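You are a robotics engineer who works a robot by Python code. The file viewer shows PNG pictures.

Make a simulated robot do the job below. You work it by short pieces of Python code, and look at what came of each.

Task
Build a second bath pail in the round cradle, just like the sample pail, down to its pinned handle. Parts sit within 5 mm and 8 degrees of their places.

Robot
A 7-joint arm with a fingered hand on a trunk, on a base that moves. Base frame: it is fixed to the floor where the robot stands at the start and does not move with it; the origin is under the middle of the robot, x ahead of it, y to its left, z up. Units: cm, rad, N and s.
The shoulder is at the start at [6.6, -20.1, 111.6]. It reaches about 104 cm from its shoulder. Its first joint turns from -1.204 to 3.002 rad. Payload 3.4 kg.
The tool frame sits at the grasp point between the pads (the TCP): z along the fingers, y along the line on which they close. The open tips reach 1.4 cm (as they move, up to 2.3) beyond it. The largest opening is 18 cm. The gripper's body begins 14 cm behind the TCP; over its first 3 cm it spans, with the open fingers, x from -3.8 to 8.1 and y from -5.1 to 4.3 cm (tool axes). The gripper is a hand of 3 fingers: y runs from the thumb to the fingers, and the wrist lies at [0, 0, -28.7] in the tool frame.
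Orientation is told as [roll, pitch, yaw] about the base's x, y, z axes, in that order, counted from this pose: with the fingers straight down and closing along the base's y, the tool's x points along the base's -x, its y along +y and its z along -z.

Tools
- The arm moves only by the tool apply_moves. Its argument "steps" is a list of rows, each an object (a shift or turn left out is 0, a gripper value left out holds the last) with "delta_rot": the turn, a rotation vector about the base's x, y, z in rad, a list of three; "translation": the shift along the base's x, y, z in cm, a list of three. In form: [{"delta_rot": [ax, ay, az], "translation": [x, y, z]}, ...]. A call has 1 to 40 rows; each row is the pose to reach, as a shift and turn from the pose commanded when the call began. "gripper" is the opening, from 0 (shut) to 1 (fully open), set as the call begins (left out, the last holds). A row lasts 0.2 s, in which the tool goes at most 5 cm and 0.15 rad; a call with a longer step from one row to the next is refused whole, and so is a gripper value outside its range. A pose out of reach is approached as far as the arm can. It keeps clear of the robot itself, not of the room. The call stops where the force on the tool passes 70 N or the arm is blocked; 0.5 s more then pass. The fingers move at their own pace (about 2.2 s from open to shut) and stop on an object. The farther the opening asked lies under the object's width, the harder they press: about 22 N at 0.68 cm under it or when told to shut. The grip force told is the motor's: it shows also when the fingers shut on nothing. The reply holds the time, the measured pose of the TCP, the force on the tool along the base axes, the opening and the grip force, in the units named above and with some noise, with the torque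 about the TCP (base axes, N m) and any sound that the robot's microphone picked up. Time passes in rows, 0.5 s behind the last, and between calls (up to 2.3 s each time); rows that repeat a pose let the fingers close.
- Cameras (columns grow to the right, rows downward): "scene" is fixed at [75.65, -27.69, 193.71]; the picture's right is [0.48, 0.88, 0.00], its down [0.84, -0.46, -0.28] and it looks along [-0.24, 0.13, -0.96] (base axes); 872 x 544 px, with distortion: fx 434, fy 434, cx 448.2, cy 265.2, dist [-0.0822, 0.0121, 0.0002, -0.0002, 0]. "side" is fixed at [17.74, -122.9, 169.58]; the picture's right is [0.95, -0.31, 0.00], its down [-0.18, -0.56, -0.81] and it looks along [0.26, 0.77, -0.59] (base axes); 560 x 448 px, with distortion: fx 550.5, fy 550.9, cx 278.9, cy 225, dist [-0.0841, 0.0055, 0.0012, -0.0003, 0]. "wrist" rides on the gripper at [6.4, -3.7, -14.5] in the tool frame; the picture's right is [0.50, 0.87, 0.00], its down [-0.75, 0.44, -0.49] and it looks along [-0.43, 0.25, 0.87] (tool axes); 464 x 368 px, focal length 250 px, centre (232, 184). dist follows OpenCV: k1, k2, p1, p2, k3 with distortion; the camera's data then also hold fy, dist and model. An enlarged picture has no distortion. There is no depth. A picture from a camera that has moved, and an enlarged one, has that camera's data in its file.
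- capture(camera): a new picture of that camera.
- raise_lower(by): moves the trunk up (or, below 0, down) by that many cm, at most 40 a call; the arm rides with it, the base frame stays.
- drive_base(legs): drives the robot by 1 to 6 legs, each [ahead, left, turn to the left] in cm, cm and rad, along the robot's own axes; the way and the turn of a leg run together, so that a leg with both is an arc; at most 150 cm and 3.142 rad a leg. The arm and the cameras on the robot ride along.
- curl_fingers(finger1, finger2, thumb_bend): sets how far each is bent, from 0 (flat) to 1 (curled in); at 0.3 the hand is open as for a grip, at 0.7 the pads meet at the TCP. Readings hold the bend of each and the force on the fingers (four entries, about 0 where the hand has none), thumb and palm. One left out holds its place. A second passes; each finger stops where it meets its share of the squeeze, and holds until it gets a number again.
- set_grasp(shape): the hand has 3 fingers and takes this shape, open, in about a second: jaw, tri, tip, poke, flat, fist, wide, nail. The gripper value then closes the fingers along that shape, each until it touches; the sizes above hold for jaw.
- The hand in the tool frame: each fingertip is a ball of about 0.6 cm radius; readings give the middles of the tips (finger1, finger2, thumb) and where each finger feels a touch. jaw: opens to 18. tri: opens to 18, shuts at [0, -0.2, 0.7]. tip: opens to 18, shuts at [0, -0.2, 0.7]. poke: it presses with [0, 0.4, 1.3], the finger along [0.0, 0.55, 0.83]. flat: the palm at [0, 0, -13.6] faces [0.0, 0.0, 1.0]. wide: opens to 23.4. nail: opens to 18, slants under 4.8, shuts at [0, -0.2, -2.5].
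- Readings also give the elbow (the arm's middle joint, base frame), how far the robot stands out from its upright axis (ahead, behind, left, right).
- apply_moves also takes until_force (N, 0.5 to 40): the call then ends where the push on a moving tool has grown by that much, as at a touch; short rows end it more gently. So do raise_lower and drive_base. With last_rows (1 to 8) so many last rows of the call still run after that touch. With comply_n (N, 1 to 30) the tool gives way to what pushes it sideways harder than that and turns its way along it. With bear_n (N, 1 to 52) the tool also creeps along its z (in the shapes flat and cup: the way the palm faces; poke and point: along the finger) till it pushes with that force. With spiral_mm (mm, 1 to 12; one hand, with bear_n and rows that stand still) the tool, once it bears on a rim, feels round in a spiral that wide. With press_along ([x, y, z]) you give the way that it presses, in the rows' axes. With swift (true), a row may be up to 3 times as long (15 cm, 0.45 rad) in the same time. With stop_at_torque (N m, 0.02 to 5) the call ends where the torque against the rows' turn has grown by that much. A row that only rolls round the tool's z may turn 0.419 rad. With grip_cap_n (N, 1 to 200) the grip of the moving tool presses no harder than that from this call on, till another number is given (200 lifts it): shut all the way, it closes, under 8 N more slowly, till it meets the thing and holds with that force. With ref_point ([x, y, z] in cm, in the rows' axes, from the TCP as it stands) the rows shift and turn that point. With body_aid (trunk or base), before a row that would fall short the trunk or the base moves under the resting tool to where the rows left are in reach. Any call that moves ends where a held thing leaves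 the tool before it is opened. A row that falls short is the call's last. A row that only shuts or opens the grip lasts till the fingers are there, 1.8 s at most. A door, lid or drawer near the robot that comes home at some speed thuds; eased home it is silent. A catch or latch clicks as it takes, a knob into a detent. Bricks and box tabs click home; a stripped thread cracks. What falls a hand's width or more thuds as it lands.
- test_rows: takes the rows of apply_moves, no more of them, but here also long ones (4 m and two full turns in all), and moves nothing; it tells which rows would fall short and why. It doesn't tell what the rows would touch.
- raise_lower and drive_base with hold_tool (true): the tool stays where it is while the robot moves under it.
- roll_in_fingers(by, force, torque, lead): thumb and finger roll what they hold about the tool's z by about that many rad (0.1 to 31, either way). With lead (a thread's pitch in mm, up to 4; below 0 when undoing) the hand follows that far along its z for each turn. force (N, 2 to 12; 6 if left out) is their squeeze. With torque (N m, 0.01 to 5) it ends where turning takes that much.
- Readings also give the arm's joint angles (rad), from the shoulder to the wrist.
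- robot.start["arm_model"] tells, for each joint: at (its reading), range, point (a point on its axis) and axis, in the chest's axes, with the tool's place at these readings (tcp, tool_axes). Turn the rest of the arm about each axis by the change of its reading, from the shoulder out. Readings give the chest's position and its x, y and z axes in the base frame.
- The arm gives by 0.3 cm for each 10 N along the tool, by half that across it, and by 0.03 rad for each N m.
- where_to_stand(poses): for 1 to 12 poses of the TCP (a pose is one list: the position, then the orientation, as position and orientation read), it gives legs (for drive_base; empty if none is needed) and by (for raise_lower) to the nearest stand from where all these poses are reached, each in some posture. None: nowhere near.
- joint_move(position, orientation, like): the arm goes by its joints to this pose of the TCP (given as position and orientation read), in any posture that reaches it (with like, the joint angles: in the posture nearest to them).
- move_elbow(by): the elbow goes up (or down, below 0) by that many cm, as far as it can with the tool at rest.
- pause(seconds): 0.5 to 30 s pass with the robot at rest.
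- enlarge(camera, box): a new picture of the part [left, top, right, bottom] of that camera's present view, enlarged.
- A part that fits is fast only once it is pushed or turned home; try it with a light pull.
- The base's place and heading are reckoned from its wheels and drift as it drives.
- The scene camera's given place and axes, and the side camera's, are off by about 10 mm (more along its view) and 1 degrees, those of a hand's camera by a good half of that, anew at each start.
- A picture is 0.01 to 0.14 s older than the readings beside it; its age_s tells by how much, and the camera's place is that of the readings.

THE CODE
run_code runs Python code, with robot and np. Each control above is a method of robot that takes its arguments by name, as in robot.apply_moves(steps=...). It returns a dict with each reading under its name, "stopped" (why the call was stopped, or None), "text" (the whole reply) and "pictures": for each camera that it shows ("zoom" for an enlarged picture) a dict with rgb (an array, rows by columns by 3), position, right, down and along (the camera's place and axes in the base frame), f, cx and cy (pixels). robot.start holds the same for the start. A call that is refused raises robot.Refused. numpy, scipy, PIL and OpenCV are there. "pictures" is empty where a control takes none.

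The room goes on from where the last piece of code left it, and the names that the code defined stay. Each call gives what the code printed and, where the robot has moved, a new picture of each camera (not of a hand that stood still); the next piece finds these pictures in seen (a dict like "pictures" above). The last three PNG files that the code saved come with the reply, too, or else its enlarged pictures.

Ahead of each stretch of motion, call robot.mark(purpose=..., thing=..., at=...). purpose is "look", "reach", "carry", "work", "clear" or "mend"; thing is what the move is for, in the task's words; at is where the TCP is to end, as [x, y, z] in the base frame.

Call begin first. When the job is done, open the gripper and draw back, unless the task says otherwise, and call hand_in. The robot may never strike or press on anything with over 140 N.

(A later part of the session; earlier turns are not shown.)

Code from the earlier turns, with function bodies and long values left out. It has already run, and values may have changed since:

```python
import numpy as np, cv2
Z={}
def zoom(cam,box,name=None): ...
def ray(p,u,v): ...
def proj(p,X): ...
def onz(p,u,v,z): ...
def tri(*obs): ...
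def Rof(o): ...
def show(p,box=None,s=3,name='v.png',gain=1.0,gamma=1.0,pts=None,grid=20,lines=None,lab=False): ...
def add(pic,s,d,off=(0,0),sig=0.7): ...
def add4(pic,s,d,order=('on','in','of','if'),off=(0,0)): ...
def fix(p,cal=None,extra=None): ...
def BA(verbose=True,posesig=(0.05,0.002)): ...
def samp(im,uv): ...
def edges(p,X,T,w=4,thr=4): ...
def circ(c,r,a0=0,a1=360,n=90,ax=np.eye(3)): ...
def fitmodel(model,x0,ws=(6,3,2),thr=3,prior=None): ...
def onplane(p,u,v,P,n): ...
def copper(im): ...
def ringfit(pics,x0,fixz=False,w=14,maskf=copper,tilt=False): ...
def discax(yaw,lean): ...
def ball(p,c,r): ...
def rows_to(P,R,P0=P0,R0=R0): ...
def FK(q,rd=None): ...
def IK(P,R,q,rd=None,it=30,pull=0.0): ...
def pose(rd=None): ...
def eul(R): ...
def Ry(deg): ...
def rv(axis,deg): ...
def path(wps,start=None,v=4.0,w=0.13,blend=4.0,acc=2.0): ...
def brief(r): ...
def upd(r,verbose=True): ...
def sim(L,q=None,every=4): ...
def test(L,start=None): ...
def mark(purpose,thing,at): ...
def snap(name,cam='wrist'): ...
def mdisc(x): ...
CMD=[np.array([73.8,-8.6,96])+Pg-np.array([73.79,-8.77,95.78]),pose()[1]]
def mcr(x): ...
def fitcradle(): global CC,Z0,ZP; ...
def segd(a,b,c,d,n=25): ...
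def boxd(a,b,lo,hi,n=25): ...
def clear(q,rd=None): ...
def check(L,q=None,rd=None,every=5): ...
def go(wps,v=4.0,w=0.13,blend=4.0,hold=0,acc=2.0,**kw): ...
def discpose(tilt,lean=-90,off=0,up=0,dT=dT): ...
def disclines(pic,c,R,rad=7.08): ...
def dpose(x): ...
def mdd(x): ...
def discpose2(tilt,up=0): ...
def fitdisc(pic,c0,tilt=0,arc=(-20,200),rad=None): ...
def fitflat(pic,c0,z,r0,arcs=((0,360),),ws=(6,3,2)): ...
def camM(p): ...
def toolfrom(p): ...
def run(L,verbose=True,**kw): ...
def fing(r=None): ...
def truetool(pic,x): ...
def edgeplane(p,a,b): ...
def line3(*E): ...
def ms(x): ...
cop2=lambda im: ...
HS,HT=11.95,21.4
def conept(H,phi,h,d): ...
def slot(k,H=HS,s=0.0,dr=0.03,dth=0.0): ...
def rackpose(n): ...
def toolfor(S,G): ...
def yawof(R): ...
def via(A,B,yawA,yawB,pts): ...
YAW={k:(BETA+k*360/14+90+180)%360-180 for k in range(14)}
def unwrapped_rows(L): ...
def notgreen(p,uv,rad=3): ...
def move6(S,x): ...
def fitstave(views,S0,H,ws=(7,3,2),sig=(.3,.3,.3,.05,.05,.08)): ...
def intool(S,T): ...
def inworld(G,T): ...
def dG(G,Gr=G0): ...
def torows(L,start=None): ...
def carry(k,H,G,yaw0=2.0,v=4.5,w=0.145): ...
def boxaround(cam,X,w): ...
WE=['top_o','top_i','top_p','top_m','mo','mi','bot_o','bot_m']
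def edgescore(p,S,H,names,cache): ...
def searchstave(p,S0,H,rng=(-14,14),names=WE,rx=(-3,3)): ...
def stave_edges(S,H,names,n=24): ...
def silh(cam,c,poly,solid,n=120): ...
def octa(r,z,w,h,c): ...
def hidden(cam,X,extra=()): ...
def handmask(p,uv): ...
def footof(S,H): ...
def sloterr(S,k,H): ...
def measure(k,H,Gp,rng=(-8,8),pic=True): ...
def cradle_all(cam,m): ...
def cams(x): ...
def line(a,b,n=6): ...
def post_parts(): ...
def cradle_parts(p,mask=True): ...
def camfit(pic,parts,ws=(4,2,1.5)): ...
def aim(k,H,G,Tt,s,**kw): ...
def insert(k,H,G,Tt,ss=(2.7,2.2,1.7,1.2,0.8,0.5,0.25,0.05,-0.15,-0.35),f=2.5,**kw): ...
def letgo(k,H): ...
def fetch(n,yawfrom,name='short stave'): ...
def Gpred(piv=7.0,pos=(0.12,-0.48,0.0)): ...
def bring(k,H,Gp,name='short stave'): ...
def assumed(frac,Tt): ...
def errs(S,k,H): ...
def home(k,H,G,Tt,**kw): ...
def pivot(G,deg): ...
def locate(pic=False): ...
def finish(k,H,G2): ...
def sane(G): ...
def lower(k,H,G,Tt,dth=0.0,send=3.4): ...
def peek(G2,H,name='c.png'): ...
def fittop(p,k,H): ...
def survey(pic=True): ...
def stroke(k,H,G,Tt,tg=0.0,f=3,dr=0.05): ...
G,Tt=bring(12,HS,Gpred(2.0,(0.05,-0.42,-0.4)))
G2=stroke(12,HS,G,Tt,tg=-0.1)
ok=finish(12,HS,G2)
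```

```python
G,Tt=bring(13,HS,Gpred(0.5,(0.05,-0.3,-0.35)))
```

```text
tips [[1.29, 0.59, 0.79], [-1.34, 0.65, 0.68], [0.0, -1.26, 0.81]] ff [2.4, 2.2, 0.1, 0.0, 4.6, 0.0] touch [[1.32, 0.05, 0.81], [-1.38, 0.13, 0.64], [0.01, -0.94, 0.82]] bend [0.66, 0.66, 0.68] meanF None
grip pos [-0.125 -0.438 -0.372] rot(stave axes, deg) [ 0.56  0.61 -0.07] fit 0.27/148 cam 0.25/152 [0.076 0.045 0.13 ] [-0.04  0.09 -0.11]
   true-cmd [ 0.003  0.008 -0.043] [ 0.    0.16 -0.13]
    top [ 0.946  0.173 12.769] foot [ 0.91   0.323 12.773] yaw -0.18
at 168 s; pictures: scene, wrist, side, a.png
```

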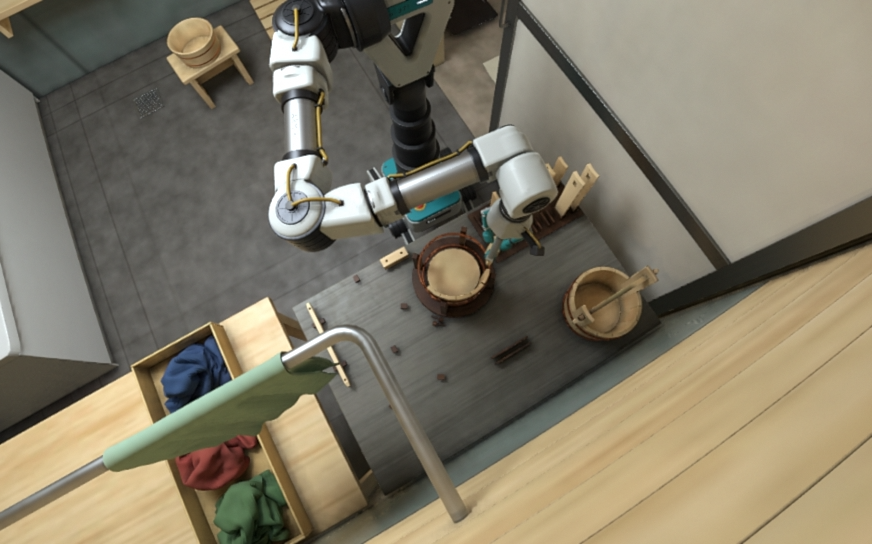

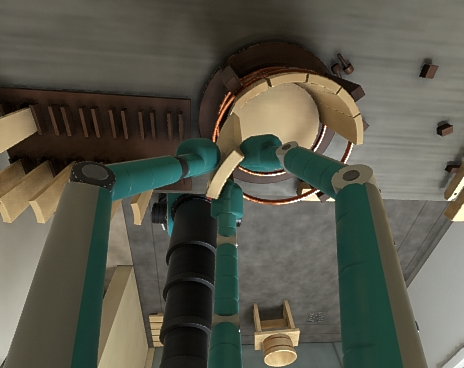

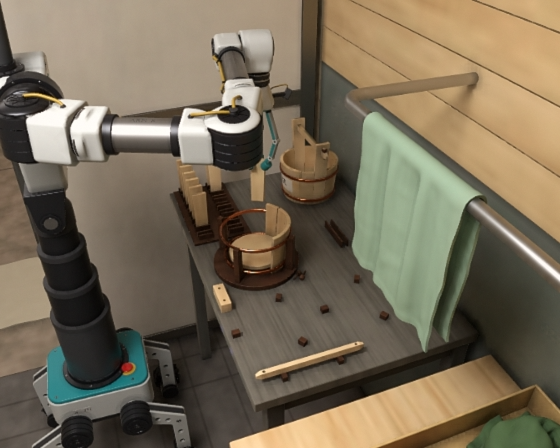

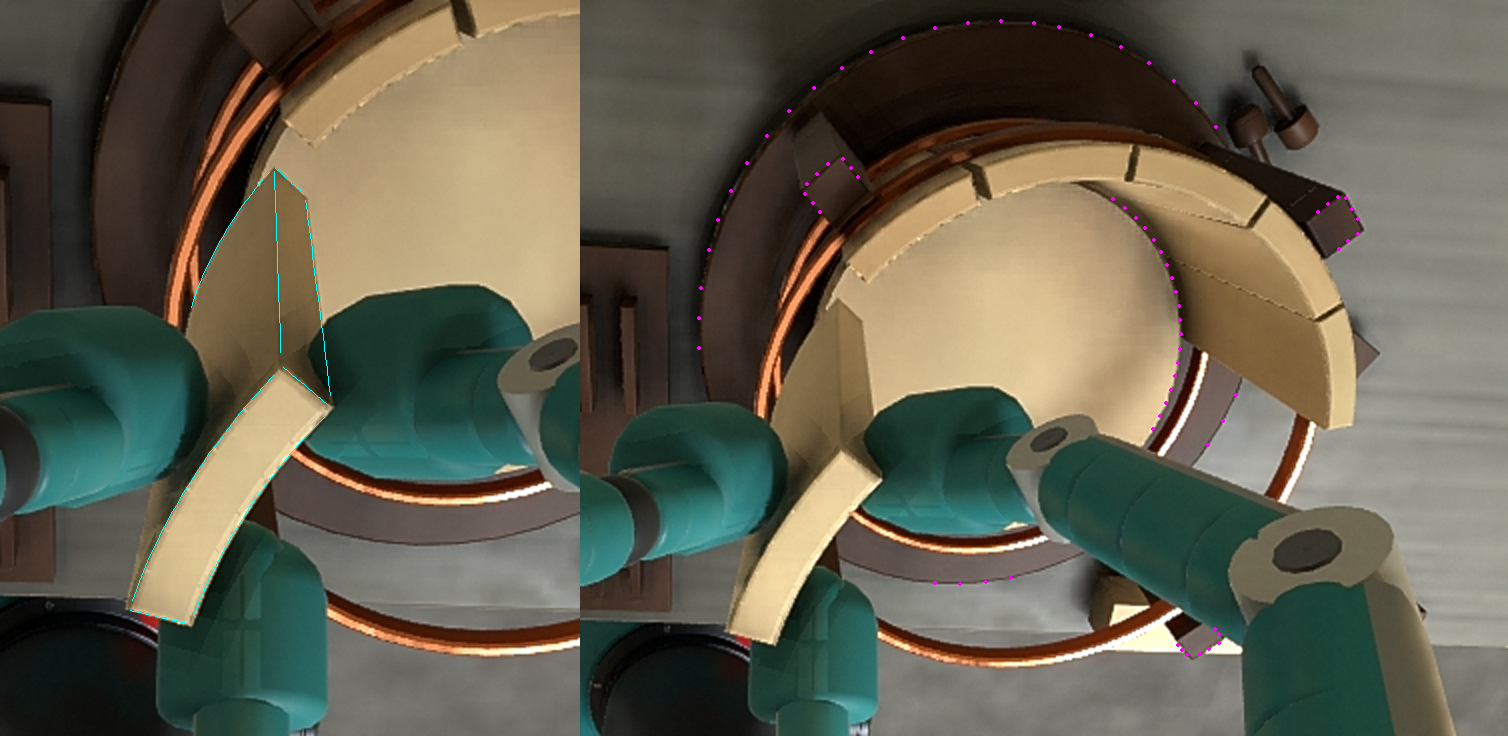

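```python
G2=stroke(13,HS,G,Tt,tg=-0.1)
ok=finish(13,HS,G2); print(ok)
if ok:
    letgo(13,HS); print(fetch('A1',YAW[13])); survey()
```

```text
stroke: s=-0.20 F [0.3, 0.0, -0.4] stop True None
   tips [[1.26, 0.57, 0.75], [-1.31, 0.56, 0.74], [0.0, -1.26, 0.81]] ff [2.5, 2.4, 0.0, 0.0, 5.3, 0.0] touch [[1.37, 0.05, 0.78], [-1.43, 0.06, 0.64], [0.04, -0.86, 0.76]] bend [0.67, 0.66, 0.68] meanF None
   true-cmd [ 0.009 -0.086  0.02 ] [ 0.08 -0.02 -0.06] cam 0.23/144
   home: top [-0.093 -0.17  -0.254] foot [-0.072 -0.185 -0.255] yaw -0.81
True
   tips [[1.32, 0.99, 0.75], [-1.3, 0.87, 0.6], [0.03, -0.95, 0.73]] ff [3.5, 3.6, 0.1, 0.0, 7.3, 0.1] touch [[1.43, 0.5, 0.67], [-1.37, 0.47, 0.71], [-0.03, -0.6, 0.68]] bend [0.66, 0.66, 0.68] meanF [-0.01, -0.09, -0.12]
True
 k8 r+0.14 t-0.20 | k9 r+0.09 t-0.31 | k10 r+0.11 t-0.37 | k11 r+0.16 t-0.16 | k12 r+0.13 t-0.09 | k13 r+0.12 t-0.05 |
  bottom moved [-0.008 -0.008] 66
at 184 s; pictures: scene, wrist, side, b.png
```

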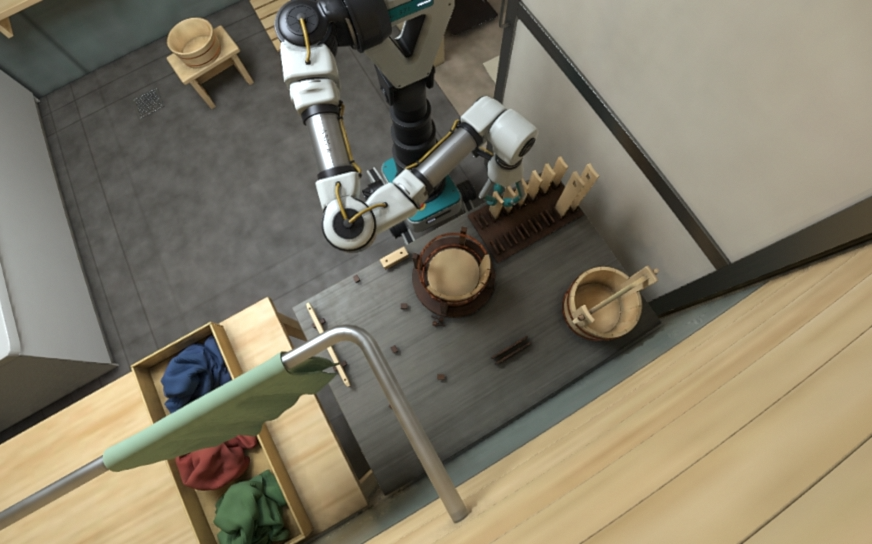

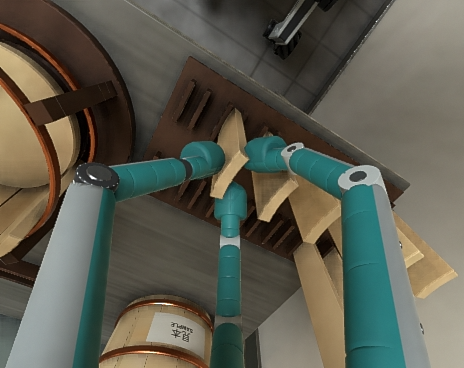

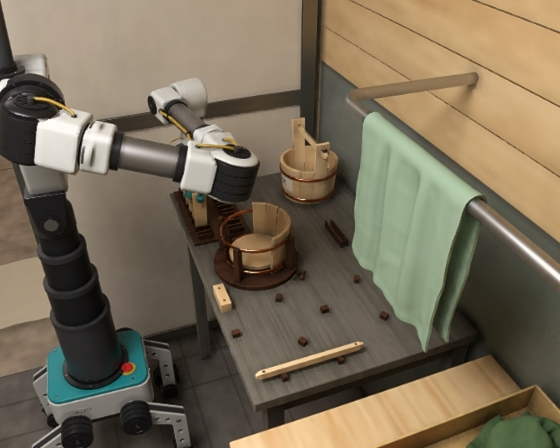

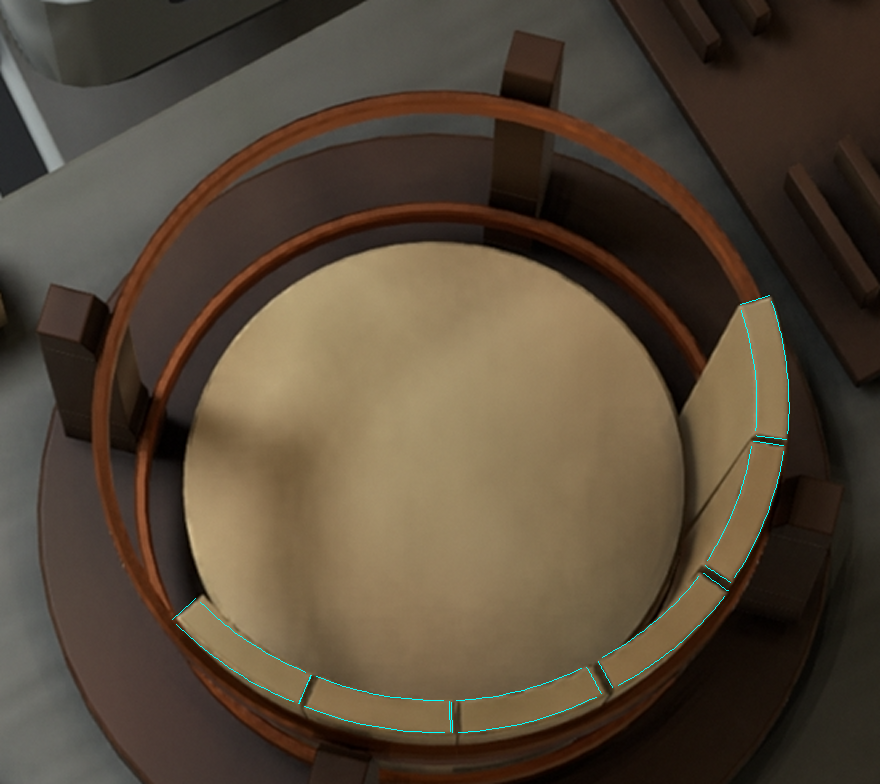

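```python
Gp=Gpred(0.5,(0.05,-0.3,-0.35))
check(carry(6,HS,Gp),every=0)
G,Tt=bring(6,HS,Gp)
```

```text
{}
   tips [[1.3, 0.86, 0.71], [-1.38, 0.76, 0.72], [0.02, -1.13, 0.69]] ff [4.0, 3.9, 0.0, 0.0, 8.1, 0.0] touch [[1.41, 0.4, 0.74], [-1.44, 0.38, 0.7], [-0.01, -0.67, 0.75]] bend [0.66, 0.66, 0.68] meanF None
grip pos [-0.006 -0.211 -0.341] rot(stave axes, deg) [ 0.14 -1.51 -0.64] fit 0.24/118 cam 0.23/165 [-0.046  0.128  0.023] [ 0.04 -0.    0.13]
   true-cmd [0.054 0.168 0.147] [ 0.04 -0.03  0.17]
    top [ 0.534  0.038 12.945] foot [ 0.942  0.066 12.916] yaw -0.47
at 187 s; pictures: scene, wrist, side, a.png
```

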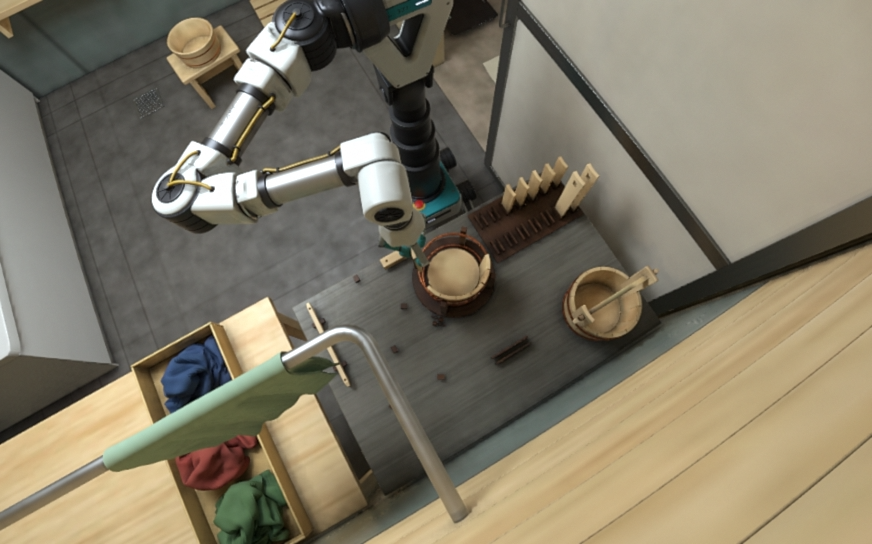

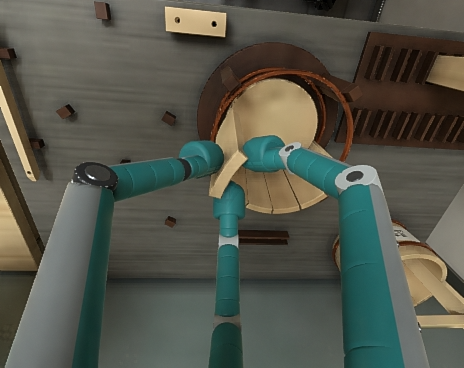

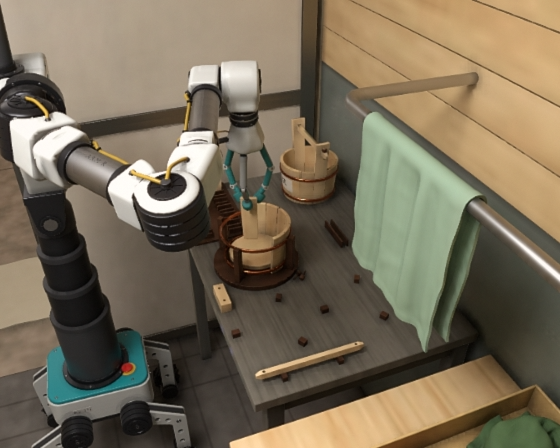

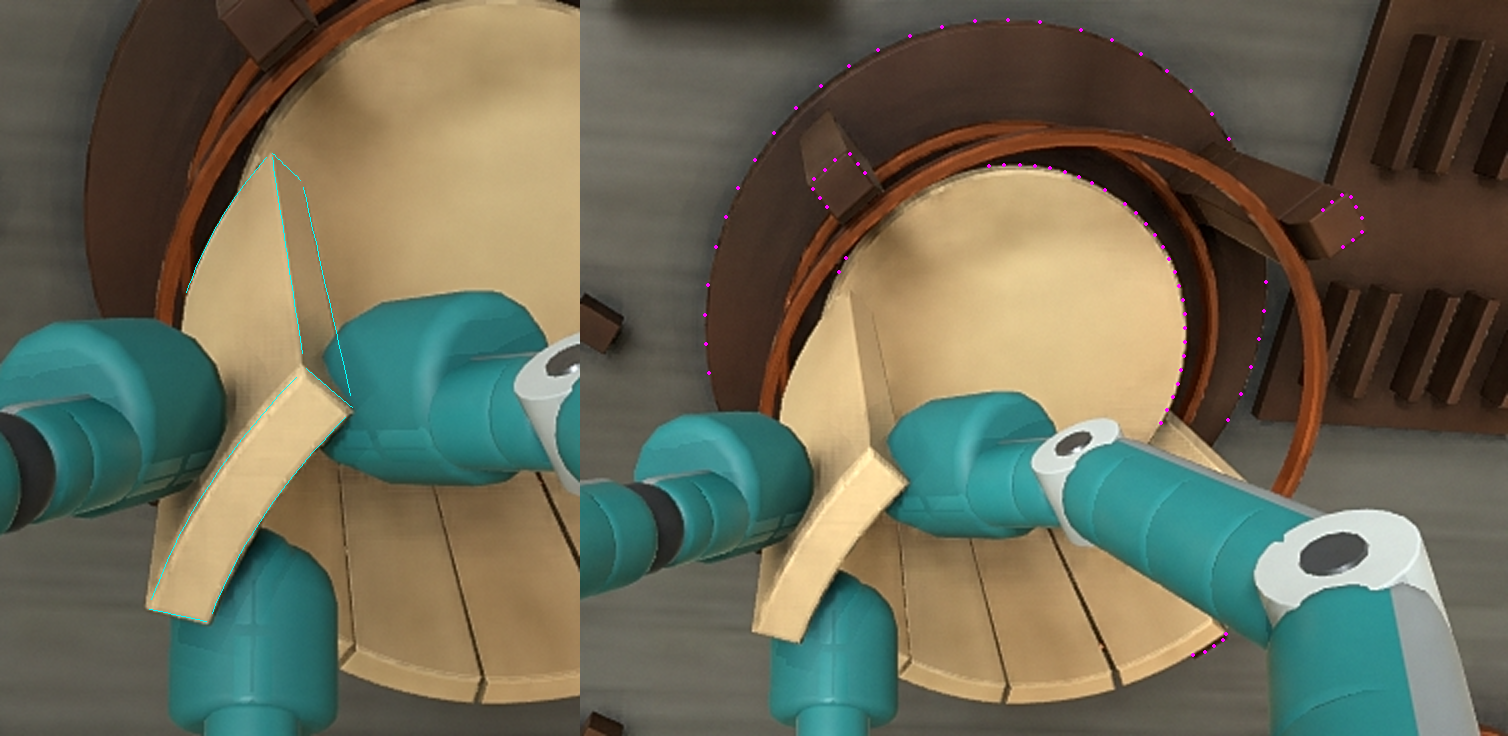

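```python
G2=stroke(6,HS,G,Tt,tg=-0.12)
ok=finish(6,HS,G2); print(ok)
if ok:
    letgo(6,HS); print(fetch('A2',YAW[6])); survey()
```

```text
stroke: s=0.13 F [-0.2, -0.2, 1.6] stop True None
   tips [[1.3, 0.86, 0.71], [-1.28, 0.86, 0.7], [0.02, -1.13, 0.69]] ff [4.1, 4.4, 0.1, 0.0, 8.4, 0.0] touch [[1.26, 0.45, 0.6], [-1.37, 0.49, 0.66], [0.04, -0.64, 0.7]] bend [0.66, 0.66, 0.68] meanF None
   true-cmd [ 0.107 -0.024 -0.01 ] [ 0.12  0.02 -0.05] cam 0.17/147
   home: top [0.09  0.007 0.045] foot [0.066 0.044 0.047] yaw -0.93
True
   tips [[1.36, 0.8, 0.68], [-1.21, 0.77, 0.7], [-0.05, -1.14, 0.73]] ff [2.4, 2.7, 0.0, 0.0, 5.1, 0.1] touch [[1.38, 0.36, 0.66], [-1.42, 0.31, 0.67], [0.04, -0.84, 0.76]] bend [0.66, 0.66, 0.68] meanF [0.05, -0.1, 0.14]
True
 k6 r+0.16 t+0.08 | k8 r+0.10 t-0.20 | k9 r+0.03 t-0.30 | k10 r+0.01 t-0.29 | k11 r+0.02 t-0.16 | k12 r-0.03 t-0.07 | k13 r-0.03 t-0.01 |
  bottom moved [-0.006 -0.008] 65
at 199 s; pictures: scene, wrist, side, b.png
```

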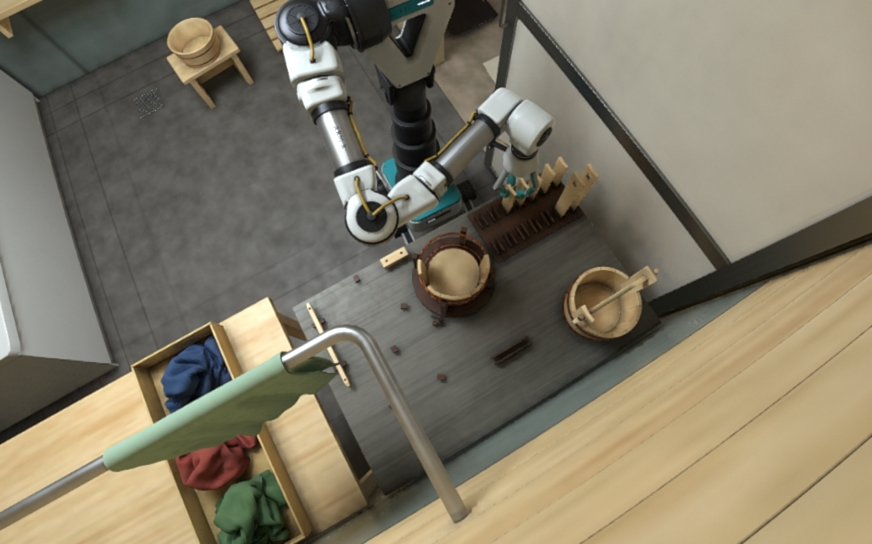

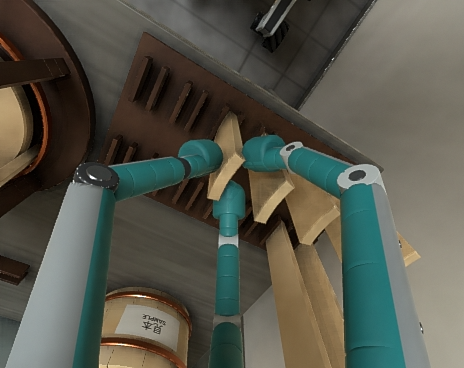

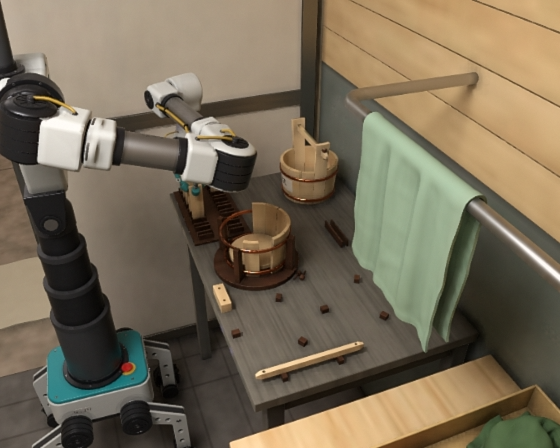

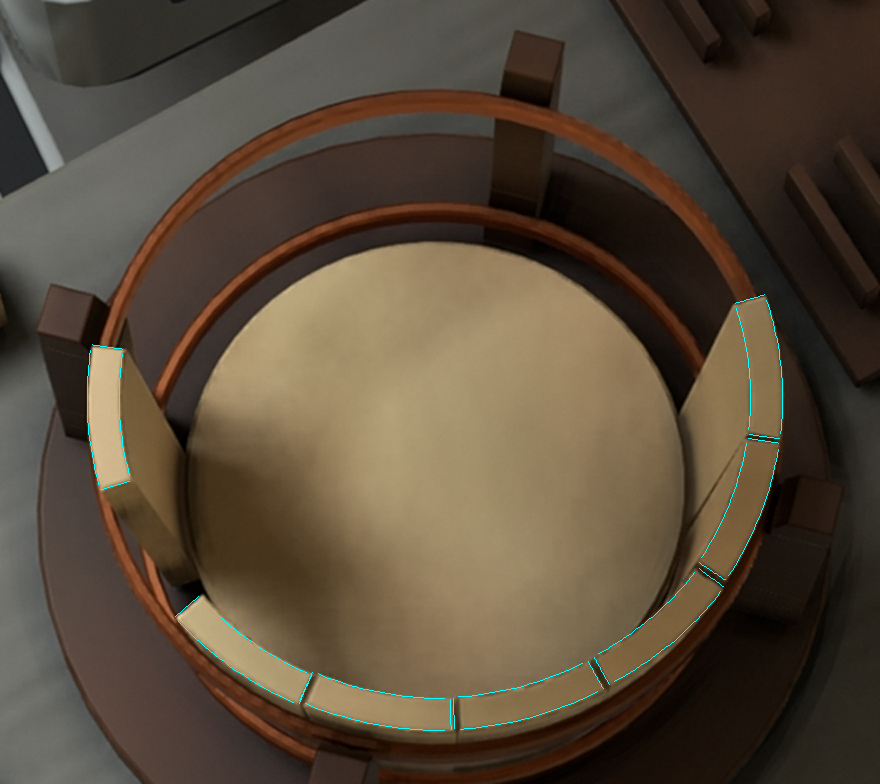

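```python
Gp=Gpred(0.0,(0.0,-0.32,-0.35))
G,Tt=bring(5,HS,Gp)
```

```text
tips [[1.41, 0.61, 0.57], [-1.22, 0.53, 0.56], [0.01, -1.32, 0.79]] ff [2.4, 2.9, 0.1, 0.1, 5.3, 0.0] touch [[1.41, 0.07, 0.7], [-1.35, 0.03, 0.57], [-0.05, -0.89, 0.77]] bend [0.66, 0.67, 0.68] meanF None
grip pos [-0.217 -0.635 -0.39 ] rot(stave axes, deg) [0.15 6.67 1.01] fit 0.18/149 cam 0.21/143 [-0.105  0.081  0.058] [ 0.01 -0.02  0.1 ]
   true-cmd [ 0.168  0.096 -0.115] [-0.07 -0.02  0.06]
    top [ 0.924  0.252 12.697] foot [-0.451  0.281 12.899] yaw 1.08
at 202 s; pictures: scene, wrist, side, a.png
```

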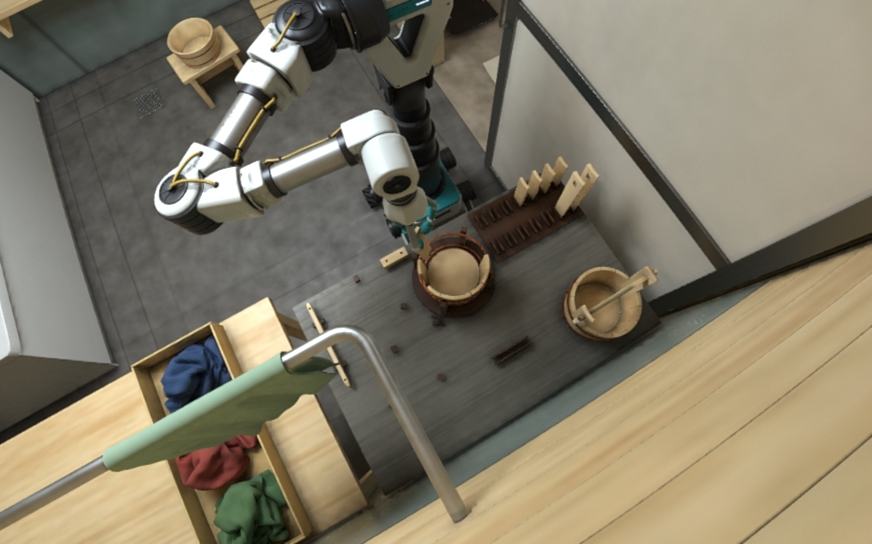

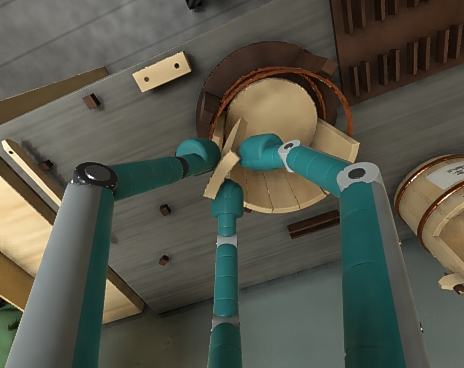

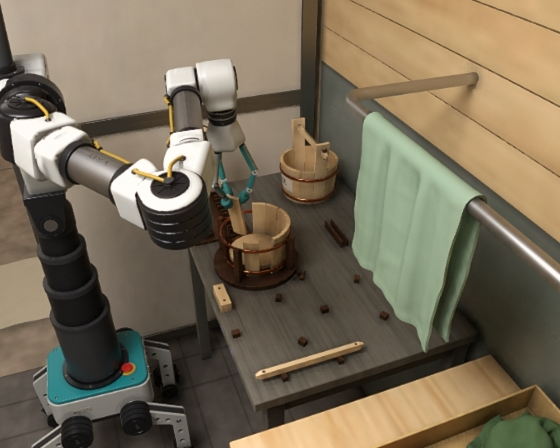

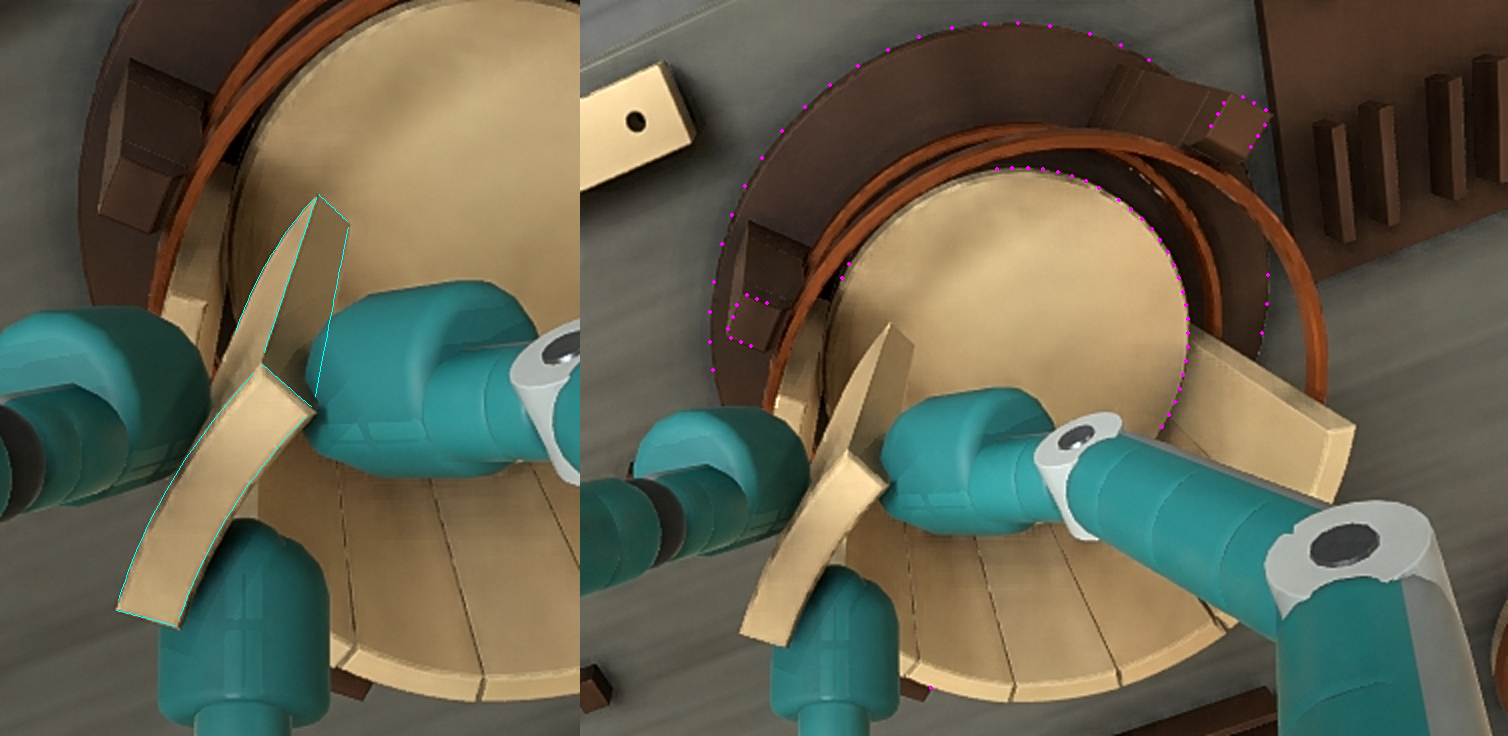

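```python
G2=stroke(5,HS,G,Tt,tg=-0.12)
ok=finish(5,HS,G2); print(ok)
if ok:
    letgo(5,HS); print(fetch('A3',YAW[5])); survey()
```

```text
stroke: s=0.01 F [0.3, -0.3, -0.3] stop True None
   tips [[1.28, 0.62, 0.62], [-1.22, 0.53, 0.56], [0.01, -1.23, 0.96]] ff [2.5, 3.0, 0.0, 0.0, 5.6, 0.0] touch [[1.42, 0.11, 0.69], [-1.27, 0.11, 0.71], [0.06, -0.87, 0.72]] bend [0.67, 0.67, 0.68] meanF None
   true-cmd [0.075 0.048 0.171] [0.12 0.04 0.05] cam 0.22/131
   home: top [ 0.001 -0.066  0.111] foot [-0.025 -0.046  0.113] yaw -0.81
True
   tips [[1.28, 0.77, 0.7], [-1.32, 0.79, 0.66], [0.0, -1.26, 0.86]] ff [1.7, 2.0, 0.0, 0.1, 4.0, 0.0] touch [[1.28, 0.26, 0.81], [-1.41, 0.23, 0.64], [0.06, -0.8, 0.81]] bend [0.66, 0.66, 0.68] meanF [-0.08, 0.16, -0.13]
True
 k5 r+0.11 t-0.24 | k6 r+0.16 t+0.08 | k8 r+0.10 t-0.20 | k9 r+0.03 t-0.26 | k10 r+0.01 t-0.29 | k11 r+0.02 t-0.20 | k12 r-0.03 t-0.08 | k13 r-0.02 t-0.00 |
  bottom moved [-0.005 -0.007] 58
at 216 s; pictures: scene, wrist, side, b.png
```

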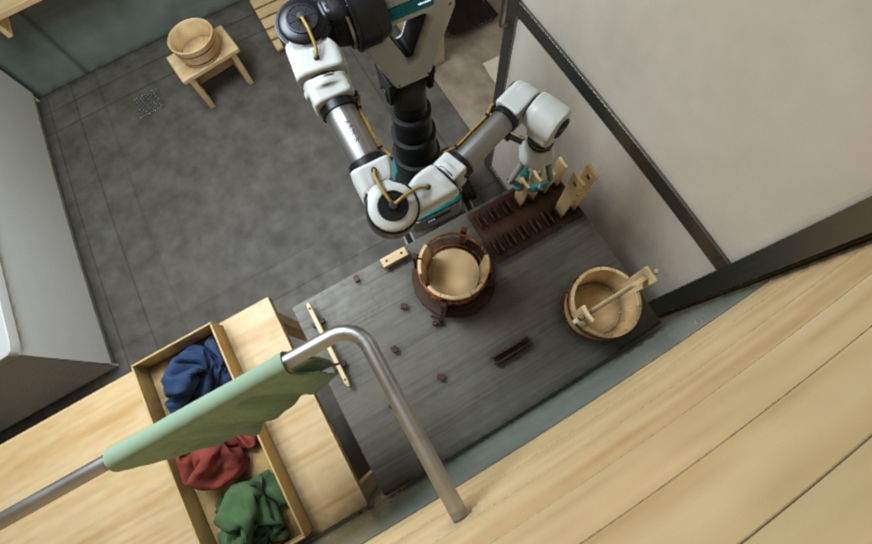

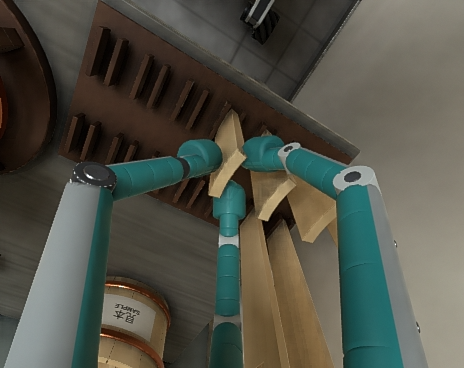

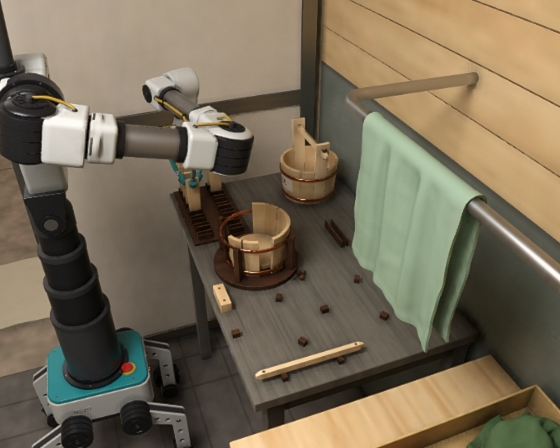

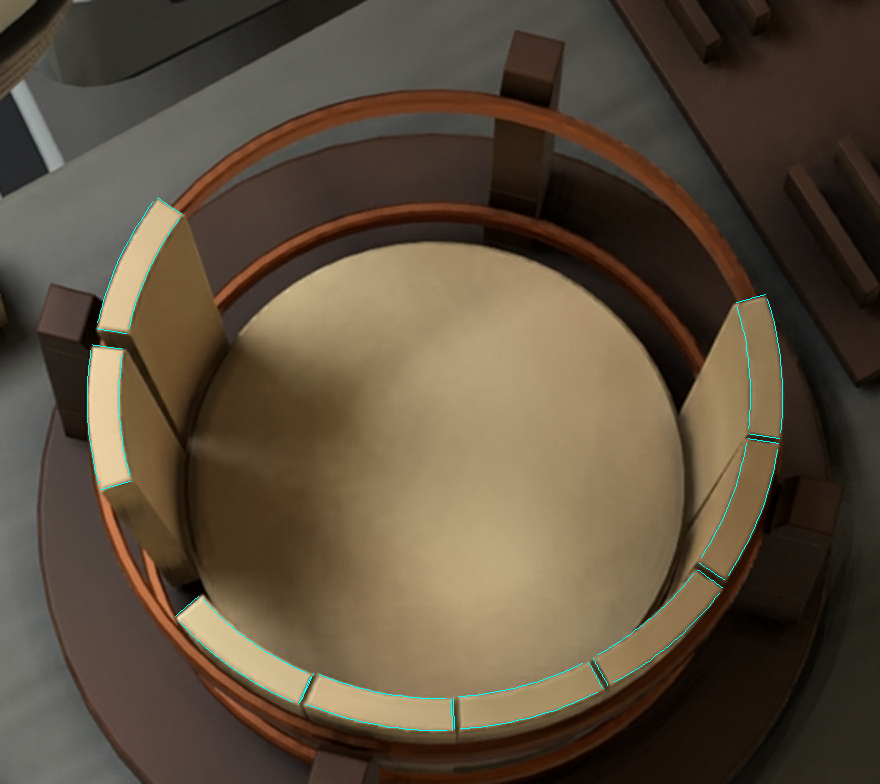

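```python
zoom('scene',[480,130,610,230],'tmp'); p=fix('tmp'); P=CMD[0]
pts=[P+[dx,dy,dz] for dx,dy,dz in [(0,0,0),(5,2.9,6),(-5,2.9,6),(0,-5.8,6),(6,3.5,6)]]
show(p,s=1.3,name='c.png',grid=0,pts=proj(p,np.array(pts)))
Gp=Gpred(2.0,(-0.05,-0.42,-0.37))
G,Tt=bring(4,HS,Gp)
```

```text
tips [[1.36, 0.55, 0.73], [-1.3, 0.59, 0.67], [-0.09, -1.32, 0.81]] ff [2.3, 2.2, 0.1, 0.1, 4.4, 0.0] touch [[1.31, 0.06, 0.74], [-1.35, 0.18, 0.81], [0.0, -0.92, 0.7]] bend [0.67, 0.66, 0.68] meanF None
grip pos [-0.228 -0.428  0.015] rot(stave axes, deg) [-1.69  1.87  0.51] fit 0.23/143 cam 0.23/150 [-0.045  0.1    0.116] [ 0.01 -0.03  0.03]
   true-cmd [ 0.174  0.174 -0.18 ] [-0.02 -0.01  0.12]
    top [ 0.573  0.054 12.235] foot [ 0.603 -0.298 12.238] yaw 0.60
at 219 s; pictures: scene, wrist, side, c.png, a.png
```

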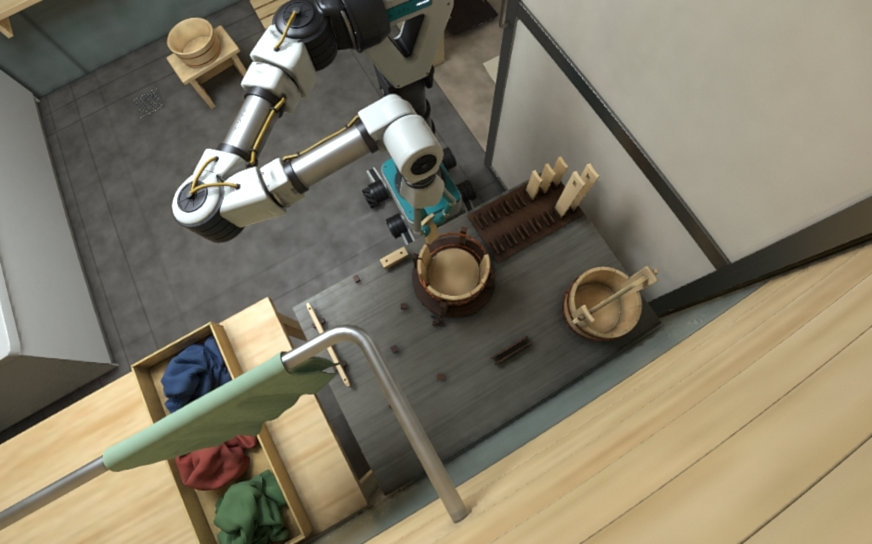

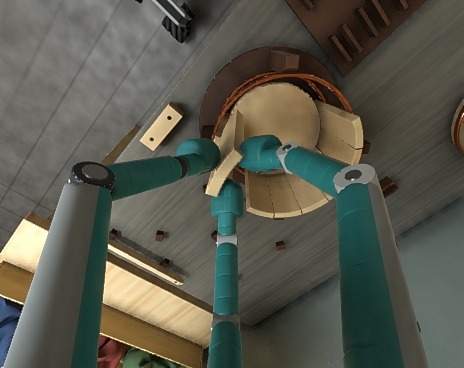

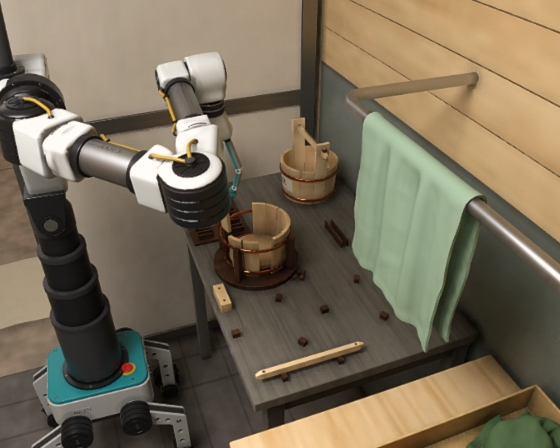

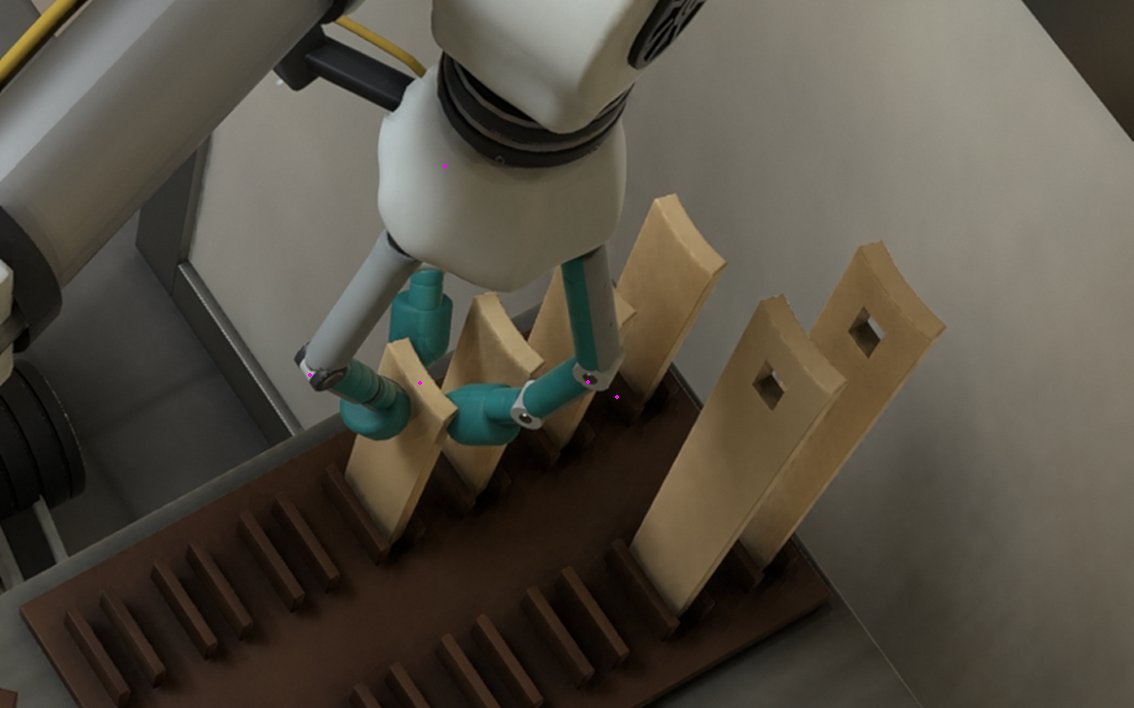

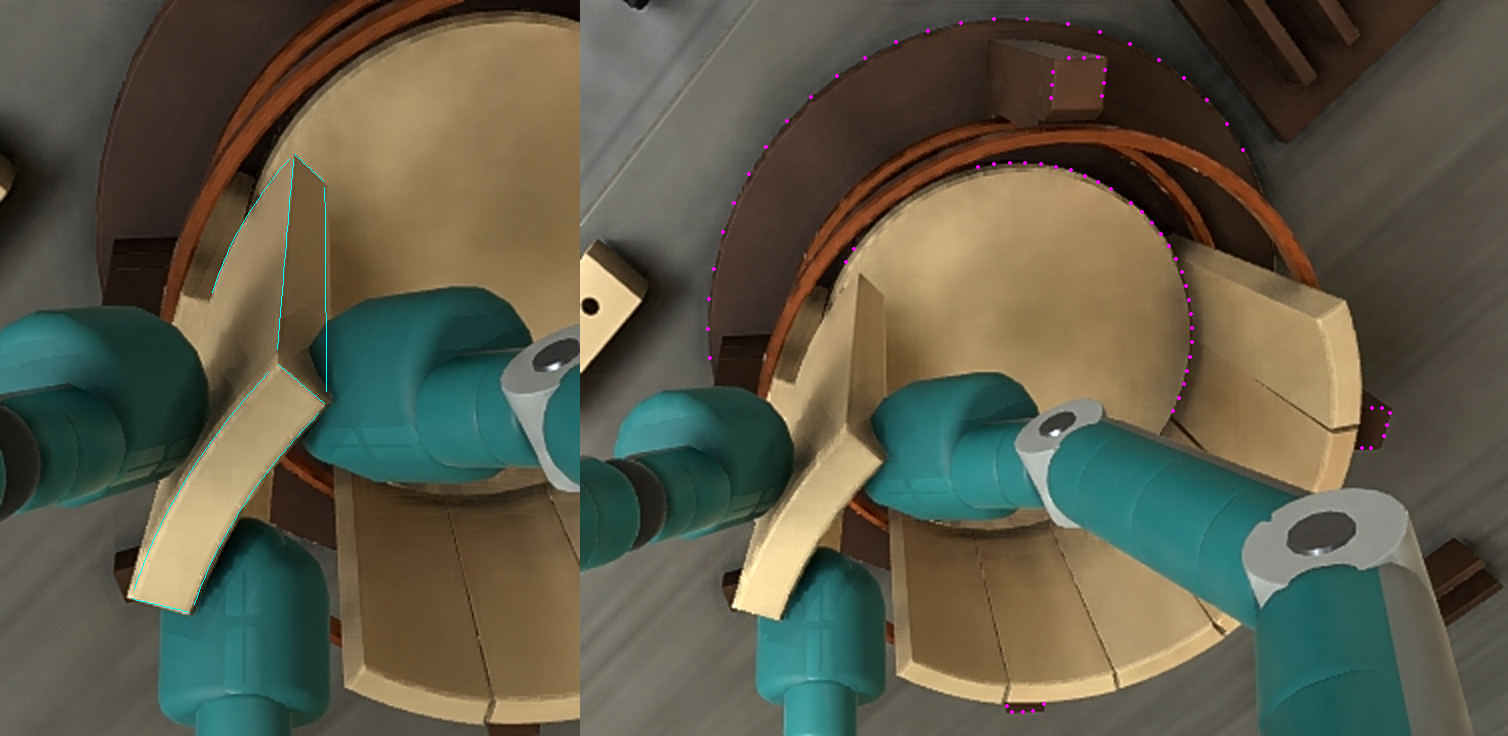

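```python
print(WE)
p=fix('ws'); T=toolfrom(Z['ws'])
S=inworld(G,T)
show(p,[110,130,300,340],s=5,name='c.png',grid=0,gain=1.1,lines=[proj(p,X) for X,_ in stave_edges(S,HS,WE)])
show(p,[110,130,300,340],s=5,name='b.png',grid=0,gain=1.1)
```

```text
['top_o', 'top_i', 'top_p', 'top_m', 'mo', 'mi', 'bot_o', 'bot_m']
at 219 s; pictures: c.png, b.png
```

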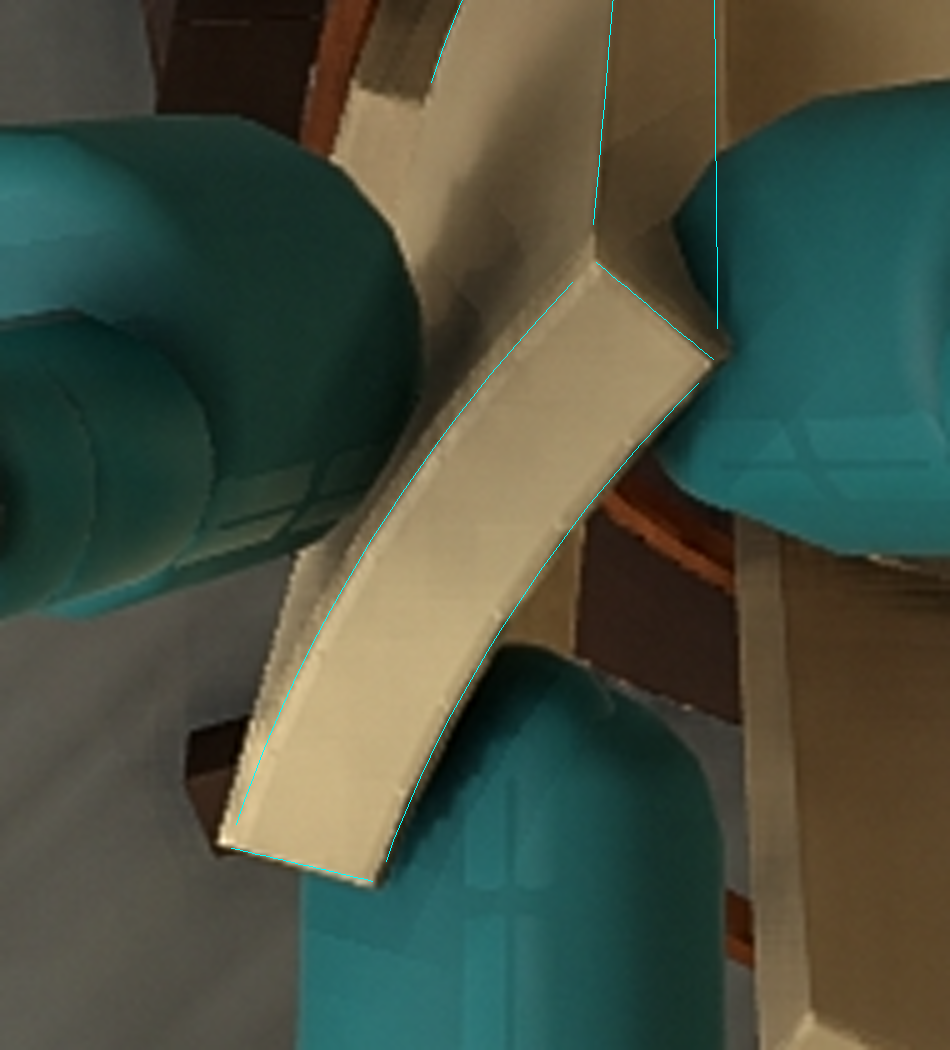

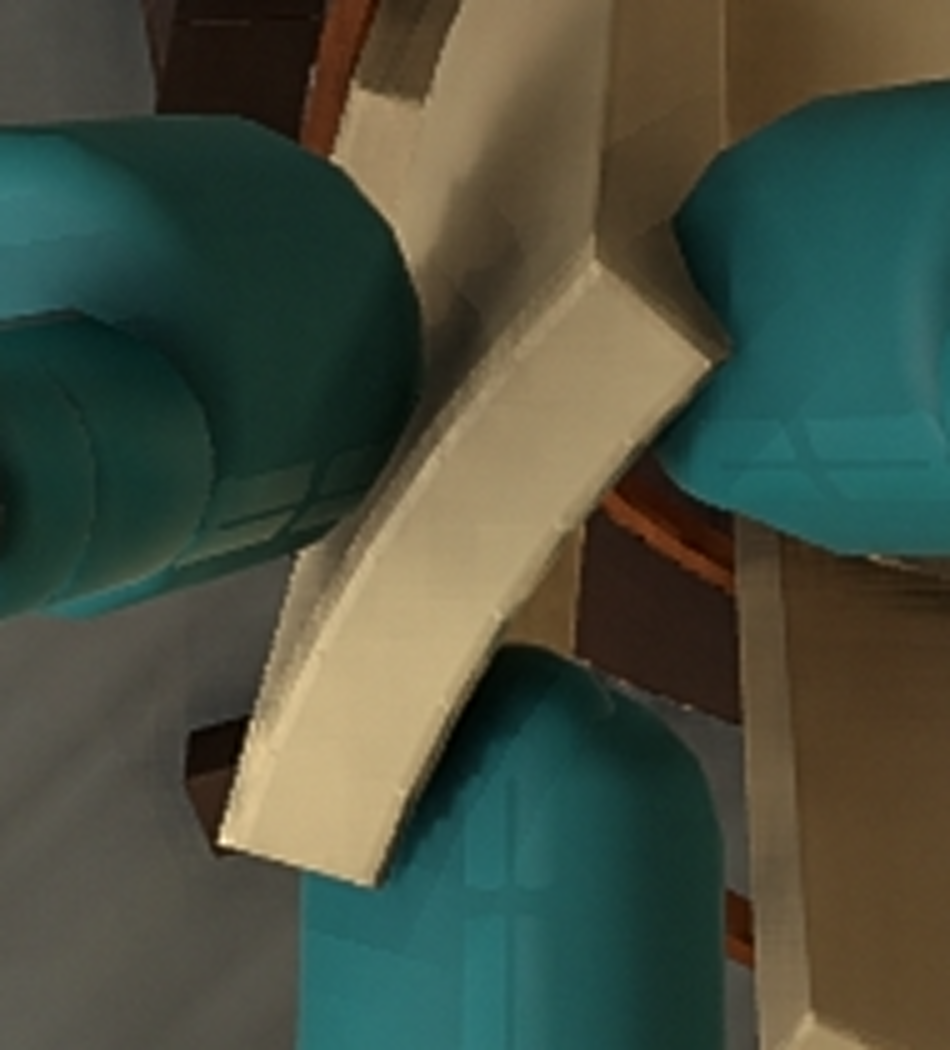

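```python
def refit(G,H,z=-0.37,pic=True):
    p=fix('ws'); T=toolfrom(Z['ws']); cam=np.array([6.4,-3.7,-14.5]); P=cam+(G[0]-cam)*(z-cam[2])/(G[0][2]-cam[2])
    S,e,n=fitstave([(p,WE,1)],inworld((P,G[1]),T),H,ws=(5,3,2),sig=(.3,.3,.01,.05,.05,.08)); G=intool(S,T); print('grip',dG(G),'fit %.2f/%d'%(e,n))
    if pic: show(p,[110,50,300,340],s=3.5,name='c.png',grid=0,gain=1.1,lines=[proj(p,X) for X,_ in stave_edges(S,H,WE)])
    return G
Gn=refit(G,HS); print(sloterr(inworld(Gn,Tt),4,HS))
```

```text
grip pos [-0.104 -0.498 -0.366] rot(stave axes, deg) [-1.41  2.    0.59] fit 0.25/139
top [ 0.663 -0.07  12.611] foot [ 0.666 -0.364 12.615] yaw 0.68
at 219 s; pictures: c.png
```

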